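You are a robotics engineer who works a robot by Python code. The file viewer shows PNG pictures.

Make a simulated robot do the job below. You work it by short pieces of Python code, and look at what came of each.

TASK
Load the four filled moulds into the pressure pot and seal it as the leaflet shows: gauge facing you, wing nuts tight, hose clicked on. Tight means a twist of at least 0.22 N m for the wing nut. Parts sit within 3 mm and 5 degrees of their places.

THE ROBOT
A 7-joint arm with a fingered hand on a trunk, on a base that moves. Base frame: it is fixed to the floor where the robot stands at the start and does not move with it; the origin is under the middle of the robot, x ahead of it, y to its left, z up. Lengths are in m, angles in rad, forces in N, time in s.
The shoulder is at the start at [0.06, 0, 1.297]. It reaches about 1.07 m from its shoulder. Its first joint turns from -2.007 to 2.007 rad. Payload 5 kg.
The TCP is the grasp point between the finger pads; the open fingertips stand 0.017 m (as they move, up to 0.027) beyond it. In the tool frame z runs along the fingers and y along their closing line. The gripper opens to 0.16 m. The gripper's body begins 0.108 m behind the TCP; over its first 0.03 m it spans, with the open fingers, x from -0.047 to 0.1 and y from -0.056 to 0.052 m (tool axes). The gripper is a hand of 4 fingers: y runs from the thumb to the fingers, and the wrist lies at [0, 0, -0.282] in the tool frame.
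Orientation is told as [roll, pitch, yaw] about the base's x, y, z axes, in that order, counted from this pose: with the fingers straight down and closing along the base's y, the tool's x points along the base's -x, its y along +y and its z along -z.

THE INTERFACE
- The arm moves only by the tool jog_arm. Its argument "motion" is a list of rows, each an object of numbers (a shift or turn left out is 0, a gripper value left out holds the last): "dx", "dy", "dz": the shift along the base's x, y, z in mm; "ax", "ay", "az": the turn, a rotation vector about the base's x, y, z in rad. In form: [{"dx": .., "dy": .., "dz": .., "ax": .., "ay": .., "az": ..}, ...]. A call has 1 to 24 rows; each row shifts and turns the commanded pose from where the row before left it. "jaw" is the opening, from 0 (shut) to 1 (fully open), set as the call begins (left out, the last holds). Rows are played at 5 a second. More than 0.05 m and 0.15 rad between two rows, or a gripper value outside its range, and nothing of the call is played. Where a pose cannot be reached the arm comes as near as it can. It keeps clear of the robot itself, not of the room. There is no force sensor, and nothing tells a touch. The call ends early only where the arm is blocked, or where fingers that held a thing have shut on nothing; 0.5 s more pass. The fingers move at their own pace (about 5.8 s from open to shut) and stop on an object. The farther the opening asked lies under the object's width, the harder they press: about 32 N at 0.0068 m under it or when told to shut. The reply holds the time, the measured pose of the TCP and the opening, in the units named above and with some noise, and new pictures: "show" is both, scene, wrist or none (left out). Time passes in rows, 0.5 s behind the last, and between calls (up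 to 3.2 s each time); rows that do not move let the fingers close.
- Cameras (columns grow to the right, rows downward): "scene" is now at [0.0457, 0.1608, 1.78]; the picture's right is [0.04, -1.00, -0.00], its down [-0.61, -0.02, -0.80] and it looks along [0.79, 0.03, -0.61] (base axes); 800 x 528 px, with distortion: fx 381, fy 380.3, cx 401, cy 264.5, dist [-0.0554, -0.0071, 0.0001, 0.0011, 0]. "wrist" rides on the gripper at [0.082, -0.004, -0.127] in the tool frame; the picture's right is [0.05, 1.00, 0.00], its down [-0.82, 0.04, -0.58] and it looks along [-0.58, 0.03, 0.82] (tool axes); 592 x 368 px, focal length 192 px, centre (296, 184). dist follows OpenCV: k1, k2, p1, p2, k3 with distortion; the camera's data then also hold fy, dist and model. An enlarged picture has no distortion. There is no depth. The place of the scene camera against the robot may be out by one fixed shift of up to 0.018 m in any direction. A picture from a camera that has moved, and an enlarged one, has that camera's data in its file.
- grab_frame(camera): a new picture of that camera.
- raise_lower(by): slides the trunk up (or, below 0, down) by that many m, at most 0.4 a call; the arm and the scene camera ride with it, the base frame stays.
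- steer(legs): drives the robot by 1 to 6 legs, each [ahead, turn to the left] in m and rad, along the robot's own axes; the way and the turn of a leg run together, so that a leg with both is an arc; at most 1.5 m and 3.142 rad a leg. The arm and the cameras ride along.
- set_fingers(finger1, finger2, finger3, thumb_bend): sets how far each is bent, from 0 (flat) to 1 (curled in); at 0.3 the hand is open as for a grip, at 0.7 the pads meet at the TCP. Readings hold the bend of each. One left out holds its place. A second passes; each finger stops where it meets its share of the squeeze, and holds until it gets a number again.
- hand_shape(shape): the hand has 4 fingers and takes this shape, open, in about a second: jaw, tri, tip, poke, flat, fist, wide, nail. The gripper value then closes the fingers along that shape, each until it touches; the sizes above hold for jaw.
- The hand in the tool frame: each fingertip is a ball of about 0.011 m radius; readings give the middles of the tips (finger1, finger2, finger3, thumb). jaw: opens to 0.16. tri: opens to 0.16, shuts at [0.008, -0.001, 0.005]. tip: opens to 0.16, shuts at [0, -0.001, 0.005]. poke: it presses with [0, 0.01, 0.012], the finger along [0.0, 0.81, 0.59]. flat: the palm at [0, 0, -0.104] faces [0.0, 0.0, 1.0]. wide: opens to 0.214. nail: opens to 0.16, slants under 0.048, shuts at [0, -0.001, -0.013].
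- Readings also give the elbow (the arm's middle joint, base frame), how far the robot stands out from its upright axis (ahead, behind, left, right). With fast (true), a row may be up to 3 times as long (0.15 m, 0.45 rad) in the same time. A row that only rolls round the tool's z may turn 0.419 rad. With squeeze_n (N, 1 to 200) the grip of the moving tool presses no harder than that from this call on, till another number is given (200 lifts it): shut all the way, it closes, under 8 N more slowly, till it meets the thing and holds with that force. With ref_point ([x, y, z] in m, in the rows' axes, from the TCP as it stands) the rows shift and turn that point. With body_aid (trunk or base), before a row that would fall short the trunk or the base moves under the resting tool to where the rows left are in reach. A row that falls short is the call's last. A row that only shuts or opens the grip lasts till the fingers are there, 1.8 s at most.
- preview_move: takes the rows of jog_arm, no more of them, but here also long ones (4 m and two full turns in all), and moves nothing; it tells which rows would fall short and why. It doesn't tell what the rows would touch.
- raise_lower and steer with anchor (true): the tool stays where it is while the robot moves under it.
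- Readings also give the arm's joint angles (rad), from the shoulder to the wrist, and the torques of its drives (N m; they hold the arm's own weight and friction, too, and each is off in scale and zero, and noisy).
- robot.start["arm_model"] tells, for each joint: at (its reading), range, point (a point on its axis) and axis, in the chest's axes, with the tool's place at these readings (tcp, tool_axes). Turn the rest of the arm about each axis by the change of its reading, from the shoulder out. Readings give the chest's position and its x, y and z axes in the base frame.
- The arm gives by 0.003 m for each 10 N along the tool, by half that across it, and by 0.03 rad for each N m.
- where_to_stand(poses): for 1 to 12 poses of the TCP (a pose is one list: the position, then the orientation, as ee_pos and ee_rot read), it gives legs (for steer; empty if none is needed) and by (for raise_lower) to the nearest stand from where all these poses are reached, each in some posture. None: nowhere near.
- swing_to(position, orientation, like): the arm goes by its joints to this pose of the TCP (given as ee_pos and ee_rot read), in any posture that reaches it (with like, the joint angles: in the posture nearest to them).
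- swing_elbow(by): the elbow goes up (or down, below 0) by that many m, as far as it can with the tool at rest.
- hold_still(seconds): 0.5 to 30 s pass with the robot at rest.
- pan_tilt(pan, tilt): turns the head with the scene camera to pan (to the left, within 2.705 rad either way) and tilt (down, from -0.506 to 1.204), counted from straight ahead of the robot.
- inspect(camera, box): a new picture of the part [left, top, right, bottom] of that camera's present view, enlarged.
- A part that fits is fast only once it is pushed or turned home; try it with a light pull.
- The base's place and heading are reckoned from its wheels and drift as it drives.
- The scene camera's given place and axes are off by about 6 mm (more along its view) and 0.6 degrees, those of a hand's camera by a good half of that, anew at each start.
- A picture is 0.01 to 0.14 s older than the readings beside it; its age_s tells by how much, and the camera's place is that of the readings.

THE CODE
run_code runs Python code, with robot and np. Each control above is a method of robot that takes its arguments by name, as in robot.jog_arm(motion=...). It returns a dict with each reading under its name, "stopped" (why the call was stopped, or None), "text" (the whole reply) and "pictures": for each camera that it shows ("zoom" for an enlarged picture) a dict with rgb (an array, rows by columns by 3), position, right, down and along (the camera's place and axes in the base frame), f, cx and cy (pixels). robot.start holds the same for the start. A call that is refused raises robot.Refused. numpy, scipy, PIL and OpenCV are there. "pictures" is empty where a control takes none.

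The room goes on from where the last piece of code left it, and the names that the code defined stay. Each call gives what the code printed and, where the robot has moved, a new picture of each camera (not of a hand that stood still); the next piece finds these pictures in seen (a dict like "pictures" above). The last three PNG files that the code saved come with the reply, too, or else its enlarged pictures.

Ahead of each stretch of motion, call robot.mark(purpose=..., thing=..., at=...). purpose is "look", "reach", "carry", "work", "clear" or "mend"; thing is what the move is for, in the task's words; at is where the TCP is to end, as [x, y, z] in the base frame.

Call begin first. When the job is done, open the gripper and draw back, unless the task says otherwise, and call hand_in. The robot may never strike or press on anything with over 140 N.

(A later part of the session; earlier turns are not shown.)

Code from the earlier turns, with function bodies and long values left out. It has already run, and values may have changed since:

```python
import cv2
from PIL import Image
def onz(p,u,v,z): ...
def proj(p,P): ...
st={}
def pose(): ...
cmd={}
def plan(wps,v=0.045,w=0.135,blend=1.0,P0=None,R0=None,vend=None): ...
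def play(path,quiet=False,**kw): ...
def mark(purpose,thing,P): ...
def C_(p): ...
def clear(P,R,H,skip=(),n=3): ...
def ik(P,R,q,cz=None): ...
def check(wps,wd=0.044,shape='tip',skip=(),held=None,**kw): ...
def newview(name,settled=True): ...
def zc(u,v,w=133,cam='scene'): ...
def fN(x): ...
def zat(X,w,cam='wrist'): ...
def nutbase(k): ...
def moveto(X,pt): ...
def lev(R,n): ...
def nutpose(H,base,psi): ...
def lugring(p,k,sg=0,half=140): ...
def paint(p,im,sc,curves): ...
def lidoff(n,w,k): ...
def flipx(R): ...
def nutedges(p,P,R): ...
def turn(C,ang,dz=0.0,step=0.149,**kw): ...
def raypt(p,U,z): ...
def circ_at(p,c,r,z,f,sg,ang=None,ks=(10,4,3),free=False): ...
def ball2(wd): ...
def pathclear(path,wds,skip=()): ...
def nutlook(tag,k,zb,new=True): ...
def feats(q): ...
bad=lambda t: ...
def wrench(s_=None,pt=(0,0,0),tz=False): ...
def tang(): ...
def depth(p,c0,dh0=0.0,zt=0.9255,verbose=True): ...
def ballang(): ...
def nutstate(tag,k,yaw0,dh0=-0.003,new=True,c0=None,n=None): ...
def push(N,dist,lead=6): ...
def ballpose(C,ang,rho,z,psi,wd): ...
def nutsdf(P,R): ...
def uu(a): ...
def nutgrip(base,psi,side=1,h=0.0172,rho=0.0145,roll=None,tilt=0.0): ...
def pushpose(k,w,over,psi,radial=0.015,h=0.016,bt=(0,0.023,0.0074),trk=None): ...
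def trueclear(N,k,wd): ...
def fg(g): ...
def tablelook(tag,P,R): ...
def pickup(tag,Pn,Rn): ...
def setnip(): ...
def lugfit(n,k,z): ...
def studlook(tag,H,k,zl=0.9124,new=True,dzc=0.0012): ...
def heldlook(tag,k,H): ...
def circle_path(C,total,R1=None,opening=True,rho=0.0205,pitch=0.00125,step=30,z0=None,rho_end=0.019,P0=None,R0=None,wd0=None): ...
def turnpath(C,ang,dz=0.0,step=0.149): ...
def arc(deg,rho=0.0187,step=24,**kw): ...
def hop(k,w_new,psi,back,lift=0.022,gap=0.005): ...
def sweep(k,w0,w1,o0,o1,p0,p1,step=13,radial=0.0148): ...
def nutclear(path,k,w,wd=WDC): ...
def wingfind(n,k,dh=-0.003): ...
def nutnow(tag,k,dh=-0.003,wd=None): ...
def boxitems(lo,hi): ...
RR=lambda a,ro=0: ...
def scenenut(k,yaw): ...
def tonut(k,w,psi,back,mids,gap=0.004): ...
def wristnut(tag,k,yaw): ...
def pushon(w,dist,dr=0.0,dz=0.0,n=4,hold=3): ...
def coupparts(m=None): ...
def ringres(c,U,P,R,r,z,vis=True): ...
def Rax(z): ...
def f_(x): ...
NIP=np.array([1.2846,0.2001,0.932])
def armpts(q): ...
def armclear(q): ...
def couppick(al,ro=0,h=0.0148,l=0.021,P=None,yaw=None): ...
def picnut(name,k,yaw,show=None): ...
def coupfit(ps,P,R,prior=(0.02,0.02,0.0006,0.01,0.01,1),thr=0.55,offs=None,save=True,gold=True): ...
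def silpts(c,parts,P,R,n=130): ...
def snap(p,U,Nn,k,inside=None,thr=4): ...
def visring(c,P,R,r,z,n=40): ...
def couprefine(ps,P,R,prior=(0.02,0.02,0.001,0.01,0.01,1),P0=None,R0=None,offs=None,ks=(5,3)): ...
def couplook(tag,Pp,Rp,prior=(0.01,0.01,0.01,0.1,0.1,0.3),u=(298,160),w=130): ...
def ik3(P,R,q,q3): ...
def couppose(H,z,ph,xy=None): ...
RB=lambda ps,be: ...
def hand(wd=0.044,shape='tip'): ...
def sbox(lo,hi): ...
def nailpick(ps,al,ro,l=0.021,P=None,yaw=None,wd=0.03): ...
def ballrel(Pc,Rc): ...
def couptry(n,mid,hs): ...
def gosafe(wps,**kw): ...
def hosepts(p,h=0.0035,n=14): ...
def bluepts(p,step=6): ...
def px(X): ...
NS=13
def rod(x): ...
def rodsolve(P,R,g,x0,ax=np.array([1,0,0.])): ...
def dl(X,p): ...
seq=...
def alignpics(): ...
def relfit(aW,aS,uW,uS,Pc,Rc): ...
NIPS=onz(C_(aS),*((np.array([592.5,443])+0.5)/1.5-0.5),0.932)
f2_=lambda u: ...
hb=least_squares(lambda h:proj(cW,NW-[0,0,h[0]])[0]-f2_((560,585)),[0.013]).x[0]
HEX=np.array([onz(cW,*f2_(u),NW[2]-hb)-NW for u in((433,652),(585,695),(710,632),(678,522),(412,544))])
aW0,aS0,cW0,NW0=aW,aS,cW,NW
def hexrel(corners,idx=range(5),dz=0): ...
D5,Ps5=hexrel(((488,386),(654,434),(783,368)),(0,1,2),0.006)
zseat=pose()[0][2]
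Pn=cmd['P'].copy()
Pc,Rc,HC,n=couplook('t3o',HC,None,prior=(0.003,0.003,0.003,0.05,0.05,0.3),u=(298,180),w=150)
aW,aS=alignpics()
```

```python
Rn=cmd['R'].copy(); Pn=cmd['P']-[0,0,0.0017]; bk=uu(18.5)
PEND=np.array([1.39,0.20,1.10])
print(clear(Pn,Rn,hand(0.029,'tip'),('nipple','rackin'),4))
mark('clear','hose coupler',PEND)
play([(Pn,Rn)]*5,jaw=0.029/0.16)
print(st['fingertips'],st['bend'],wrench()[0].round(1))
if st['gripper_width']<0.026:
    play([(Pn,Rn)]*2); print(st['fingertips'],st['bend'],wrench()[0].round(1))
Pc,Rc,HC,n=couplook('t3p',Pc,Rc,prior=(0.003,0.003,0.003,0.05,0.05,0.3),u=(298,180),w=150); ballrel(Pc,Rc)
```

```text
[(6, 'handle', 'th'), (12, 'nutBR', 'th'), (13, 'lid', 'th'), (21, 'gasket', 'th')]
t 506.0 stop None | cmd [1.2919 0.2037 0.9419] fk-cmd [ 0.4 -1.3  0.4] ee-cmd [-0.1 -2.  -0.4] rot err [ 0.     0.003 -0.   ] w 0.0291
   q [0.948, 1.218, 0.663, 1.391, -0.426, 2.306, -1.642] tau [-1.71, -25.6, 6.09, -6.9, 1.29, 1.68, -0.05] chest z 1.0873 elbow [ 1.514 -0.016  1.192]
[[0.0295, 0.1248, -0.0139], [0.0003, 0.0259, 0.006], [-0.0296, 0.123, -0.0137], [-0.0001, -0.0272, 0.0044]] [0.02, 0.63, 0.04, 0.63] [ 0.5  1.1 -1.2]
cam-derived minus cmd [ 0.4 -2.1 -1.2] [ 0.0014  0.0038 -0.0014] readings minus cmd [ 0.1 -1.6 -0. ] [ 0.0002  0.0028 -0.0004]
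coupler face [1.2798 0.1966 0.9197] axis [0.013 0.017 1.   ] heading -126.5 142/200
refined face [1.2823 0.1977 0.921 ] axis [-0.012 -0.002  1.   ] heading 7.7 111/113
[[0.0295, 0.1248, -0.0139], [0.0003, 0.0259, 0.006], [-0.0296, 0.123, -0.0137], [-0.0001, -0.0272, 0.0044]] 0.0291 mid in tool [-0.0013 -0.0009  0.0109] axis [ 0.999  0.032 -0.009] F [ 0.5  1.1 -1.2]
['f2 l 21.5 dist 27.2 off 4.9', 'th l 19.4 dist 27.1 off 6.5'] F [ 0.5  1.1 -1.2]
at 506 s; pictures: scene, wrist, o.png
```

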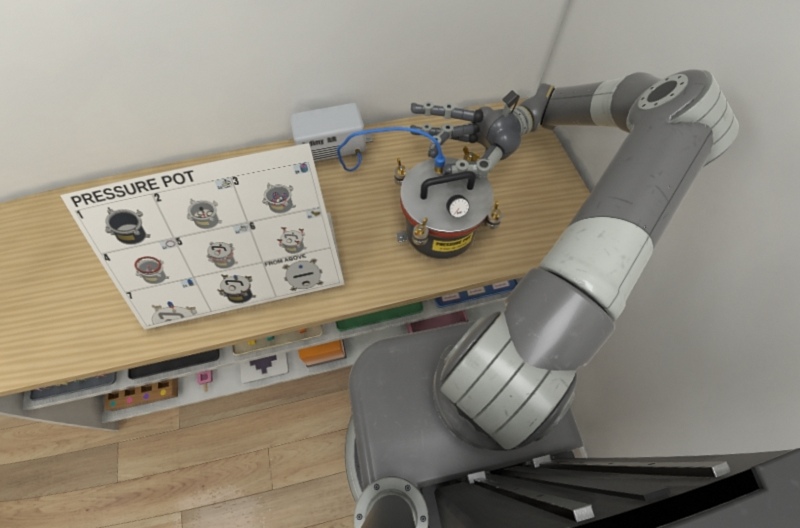

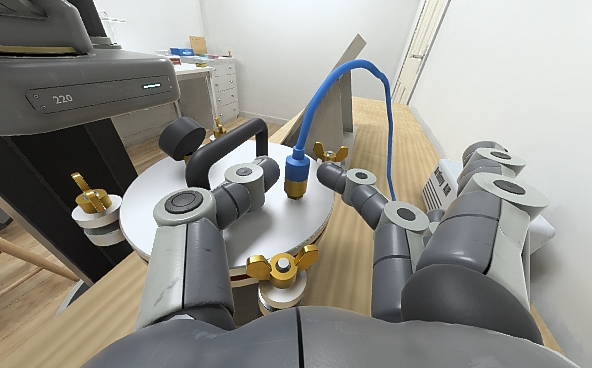

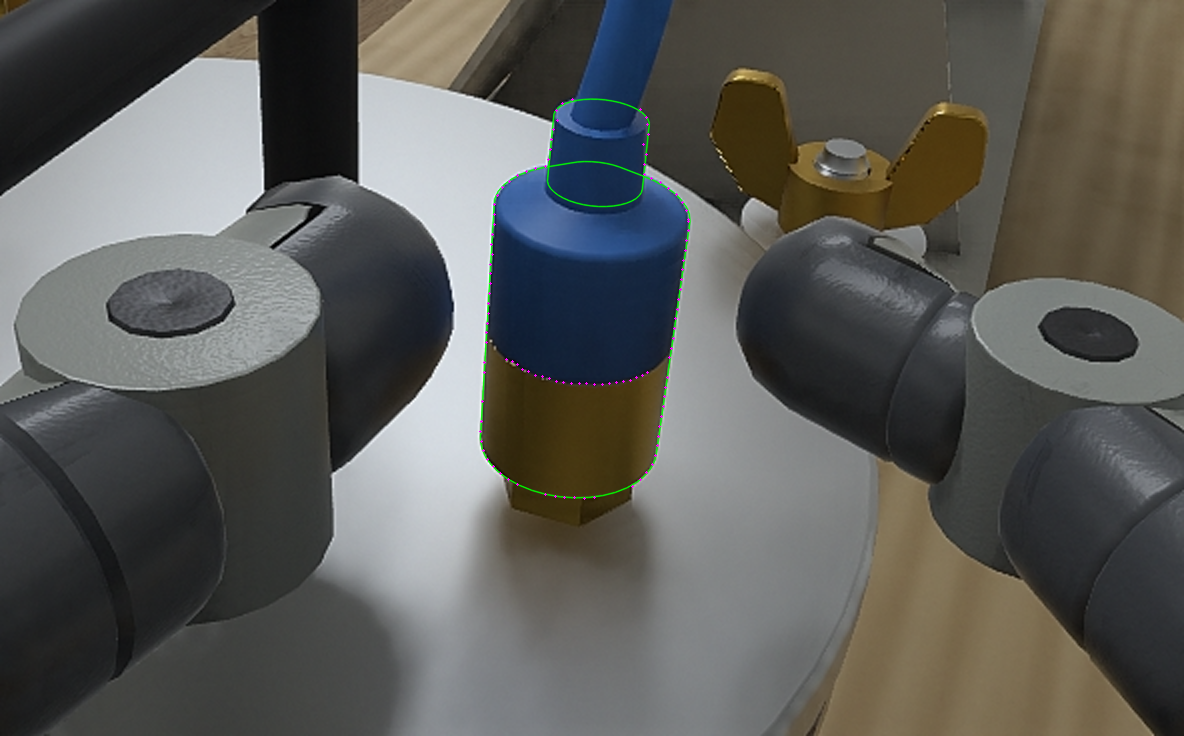

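```python
wps=[(Pn+0.012*bk+[0,0.001,0.028],Rn,0.012),(Pn+0.036*bk+[0,0,0.07],RB(19,81),0.025),((1.35,0.21,1.14),RB(21,50),0.035)]
check(wps,0.029,'tip',skip=('nipple','rackin'),w=0.11)
path=plan(wps,w=0.11); q=np.array(st['joint angles']); x=np.zeros(3*NS+3)
for nm,P,R in seq[1:3]+seq[4:6]+[('',Pn,Rn)]: x,XH,_,_=rodsolve(np.array(P),R,170,x)
print(XH.round(3))
for i,(P,R) in enumerate(path):
    q,e=ik(P,R,q); A=np.vstack(list(hand(0.029 if i<5 else 0.1,'tip').values())); print(i,P.round(3),armclear(q),'hose',round(1e3*min(dl(XH,P+R@a[:3])-a[3]-0.0035 for a in A)))
```

```text
12 rows; clearance [(6, 'handle', 'th', 0), (13, 'nutBR', 'th', 0), (16, 'lid', 'th', 0), (23, 'gasket', 'th', 0), (27, 'pot', 'th', 0), (29, 'stBR', 'th', 0)]
   q end [ 0.94  0.64  0.68  1.3  -0.65  2.43 -1.58  0.  ] min [ 0.94  0.64  0.66  1.3  -0.65  2.31 -1.66  0.  ] max [ 0.95  1.22  0.68  1.38 -0.43  2.43 -1.58  0.  ]
12 rows: every row is in reach
[[1.143 0.405 0.791]
 [1.144 0.369 0.794]
 [1.131 0.34  0.816]
 [1.116 0.323 0.847]
 [1.102 0.313 0.881]
 [1.09  0.304 0.916]
 [1.088 0.289 0.951]
 [1.096 0.272 0.984]
 [1.119 0.253 1.005]
 [1.153 0.237 1.013]
 [1.188 0.222 1.016]
 [1.224 0.211 1.008]
 [1.257 0.205 0.989]
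 [1.282 0.198 0.961]]
0 [1.293 0.204 0.945] ([(72, 'wallR'), (116, 'table')], array([ 1.51, -0.02,  1.19])) hose 14
1 [1.296 0.205 0.952] ([(70, 'wallR'), (124, 'table')], array([ 1.51, -0.02,  1.2 ])) hose 12
2 [1.3   0.207 0.963] ([(65, 'wallR'), (135, 'table')], array([ 1.51, -0.02,  1.2 ])) hose 12
3 [1.307 0.21  0.977] ([(58, 'wallR'), (157, 'table')], array([ 1.51, -0.02,  1.21])) hose 20
4 [1.317 0.213 0.996] ([(50, 'wallR'), (163, 'wallB')], array([ 1.5 , -0.03,  1.23])) hose 37
5 [1.326 0.214 1.018] ([(45, 'wallR'), (161, 'wallB')], array([ 1.5 , -0.03,  1.26])) hose 68
6 [1.332 0.214 1.042] ([(46, 'wallR'), (161, 'wallB')], array([ 1.48, -0.04,  1.29])) hose 81
7 [1.336 0.213 1.067] ([(51, 'wallR'), (164, 'wallB')], array([ 1.47, -0.05,  1.31])) hose 98
8 [1.341 0.212 1.092] ([(59, 'wallR'), (168, 'wallB')], array([ 1.45, -0.06,  1.34])) hose 116
9 [1.346 0.211 1.116] ([(69, 'wallR'), (173, 'wallB')], array([ 1.43, -0.07,  1.36])) hose 136
10 [1.349 0.21  1.134] ([(78, 'wallR'), (176, 'wallB')], array([ 1.42, -0.08,  1.37])) hose 151
11 [1.35 0.21 1.14] ([(81, 'wallR'), (178, 'wallB')], array([ 1.42, -0.08,  1.38])) hose 156
at 506 s; pictures: scene, wrist
```

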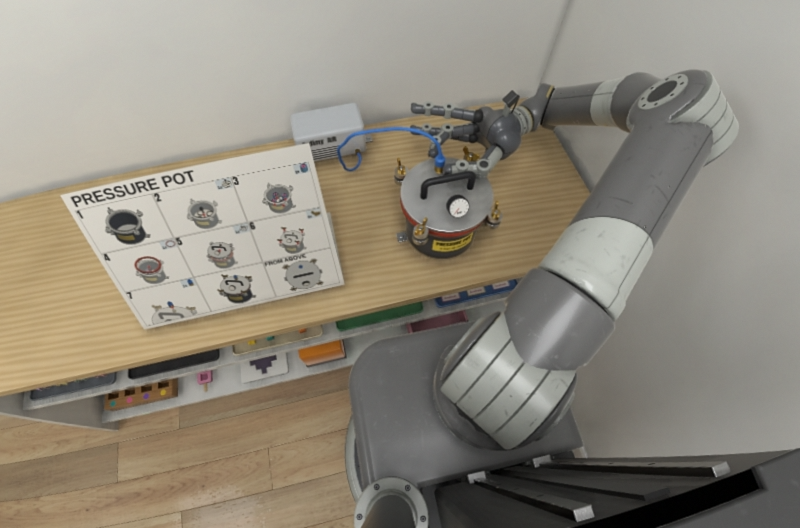

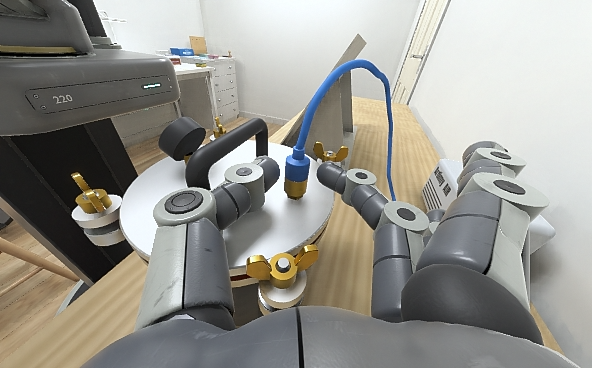

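```python
mark('clear','hose coupler',path[-1][0])
play(path[:5],quiet=True); play(path[5:],jaw=1.0)
newview('end')
zs=[scenenut(k,y) for k,y in(('FL',43.4),('FR',72),('BR',-55),('BL',-84.6))]
sS=zc(447,195,170); Image.fromarray(cv2.resize(sS['rgb'],None,fx=1.5,fy=1.5,interpolation=cv2.INTER_CUBIC)).save('a.png')
sL=zc(205,237,300); Image.fromarray(cv2.resize(sL['rgb'],None,fx=1.5,fy=1.5,interpolation=cv2.INTER_CUBIC)).save('b.png')
wE=zat(np.array([1.2835,0.143,0.92]),200); Image.fromarray(cv2.resize(wE['rgb'],None,fx=2,fy=2,interpolation=cv2.INTER_CUBIC)).save('c.png')
```

```text
t 509.4 stop None | cmd [1.35 0.21 1.14] fk-cmd [ 0.7 -0.1  0.4] ee-cmd [ 1.1  0.1 -0.4] rot err [ 0.    -0.004 -0.004] w 0.159
   q [0.986, 0.663, 0.756, 1.3, -0.672, 2.41, -1.531] tau [-2.09, -20.6, 3.31, -11.13, 0.97, 1.31, 0.07] chest z 1.0873 elbow [ 1.423 -0.083  1.375]
cam-derived minus cmd [ 1.7  1.  -1.1] [ 0.0009 -0.003  -0.0025] readings minus cmd [0.9 0.  0. ] [ 0.0002 -0.0043 -0.0036]
nut [1.2101 0.0689 0.912 ] yaw 43.4 normal [ 0. -0.] 31/160
nut [1.3585 0.0693 0.912 ] yaw 71.8 normal [-0. -0.] 71/160
nut [1.3582 0.2181 0.912 ] yaw -55.5 normal [-0.  0.] 123/160
nut [1.2096 0.2179 0.912 ] yaw -84.5 normal [-0. -0.] 132/160
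at 509 s; pictures: scene, wrist, a.png, b.png, c.png
```

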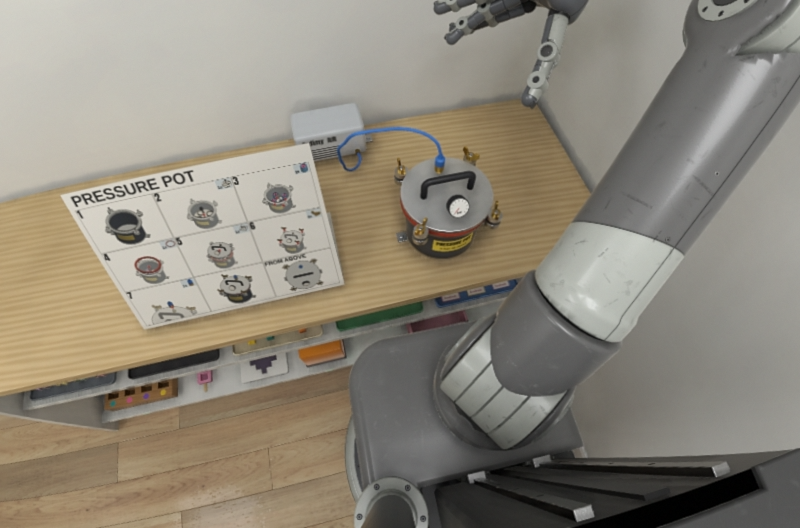

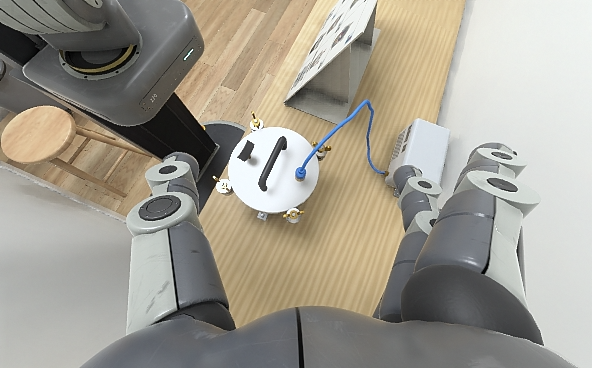

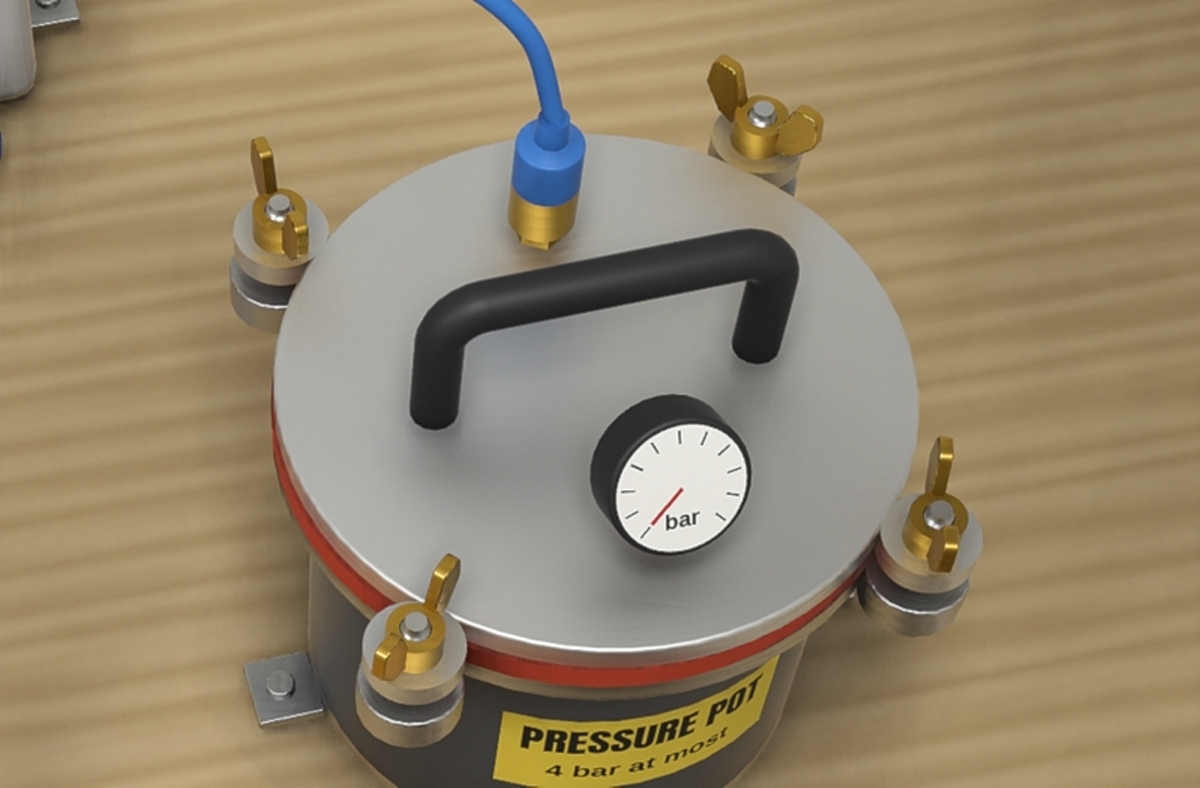

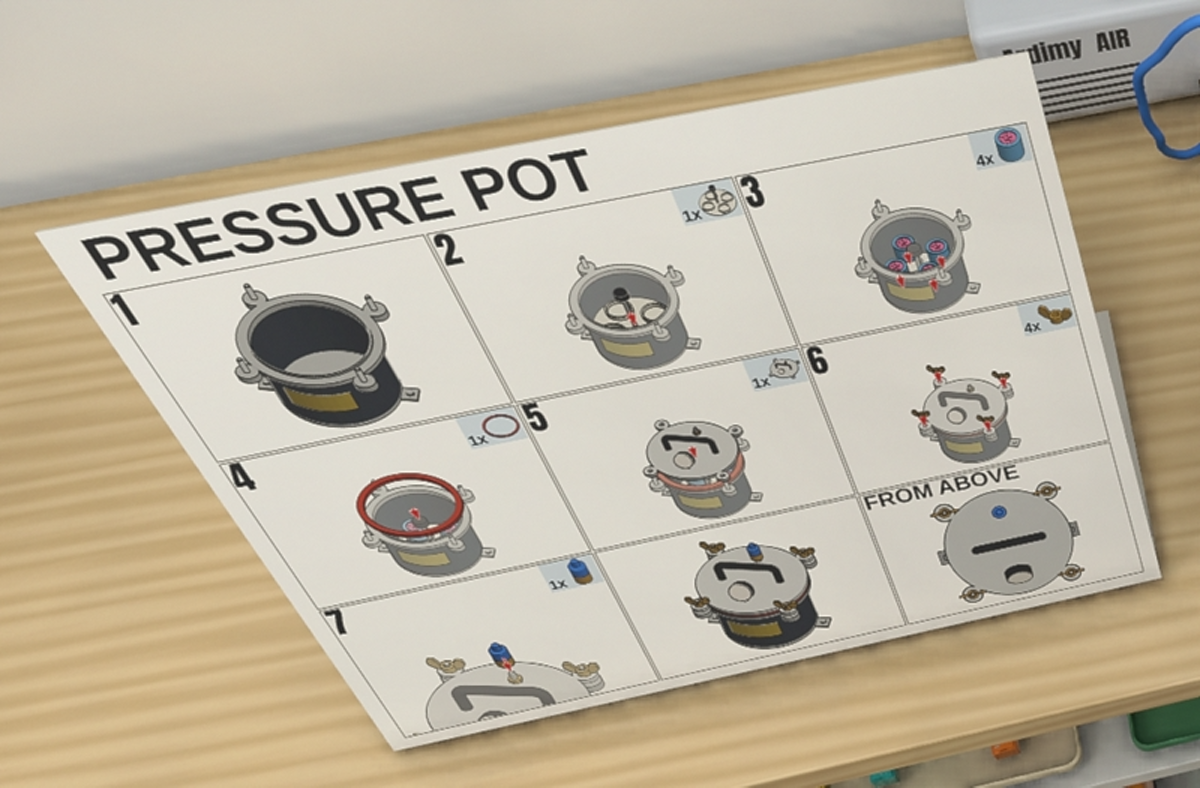

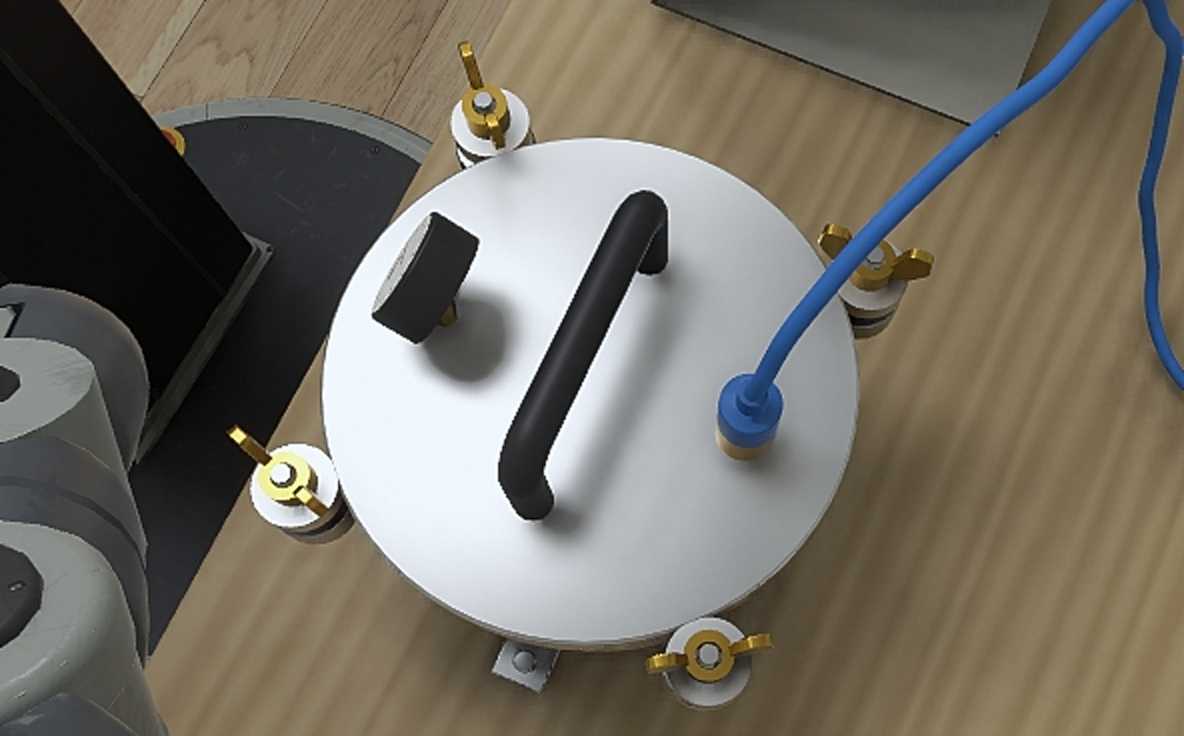

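```python
aS=zat(NIP+[0,0,0.008],42,'scene')
Pe,Re=couprefine([aS],*coupfit([aS],Ps5,Rc,prior=(0.003,0.003,0.003,0.05,0.05,0.3),save=False),prior=(0.003,0.0002,0.003,0.05,0.05,0.3),P0=Ps5,R0=Rc)
print('shift since seating (mm)',((Pe-Ps5)*1e3).round(2),'tilt deg',np.degrees(np.arccos(Re[2,2])).round(2))
```

```text
coupler face [1.2851 0.2018 0.9163] axis [0.006 0.01  1.   ] heading -119.9 164/200
refined face [1.2839 0.1988 0.9202] axis [0.001 0.006 1.   ] heading -95.3 90/94
shift since seating (mm) [-0.09  0.02  0.19] tilt deg 0.35
at 509 s; pictures: o.png
```

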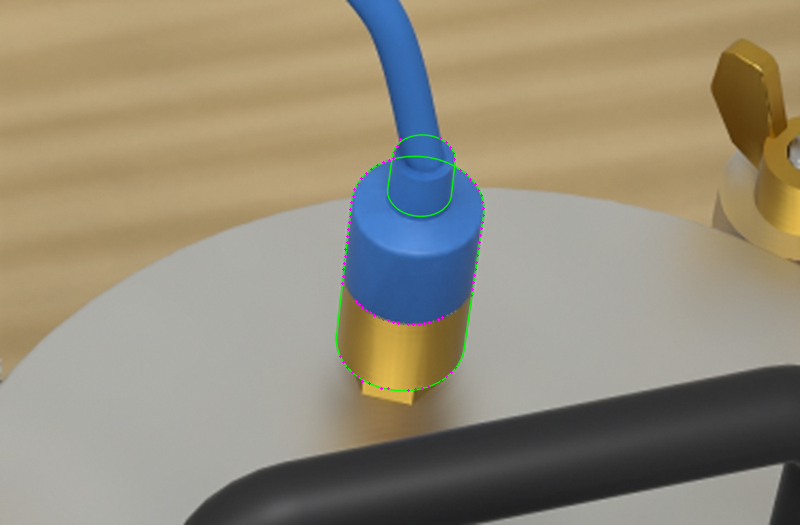

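Request:
hand_in()

```text
Handed in.
```

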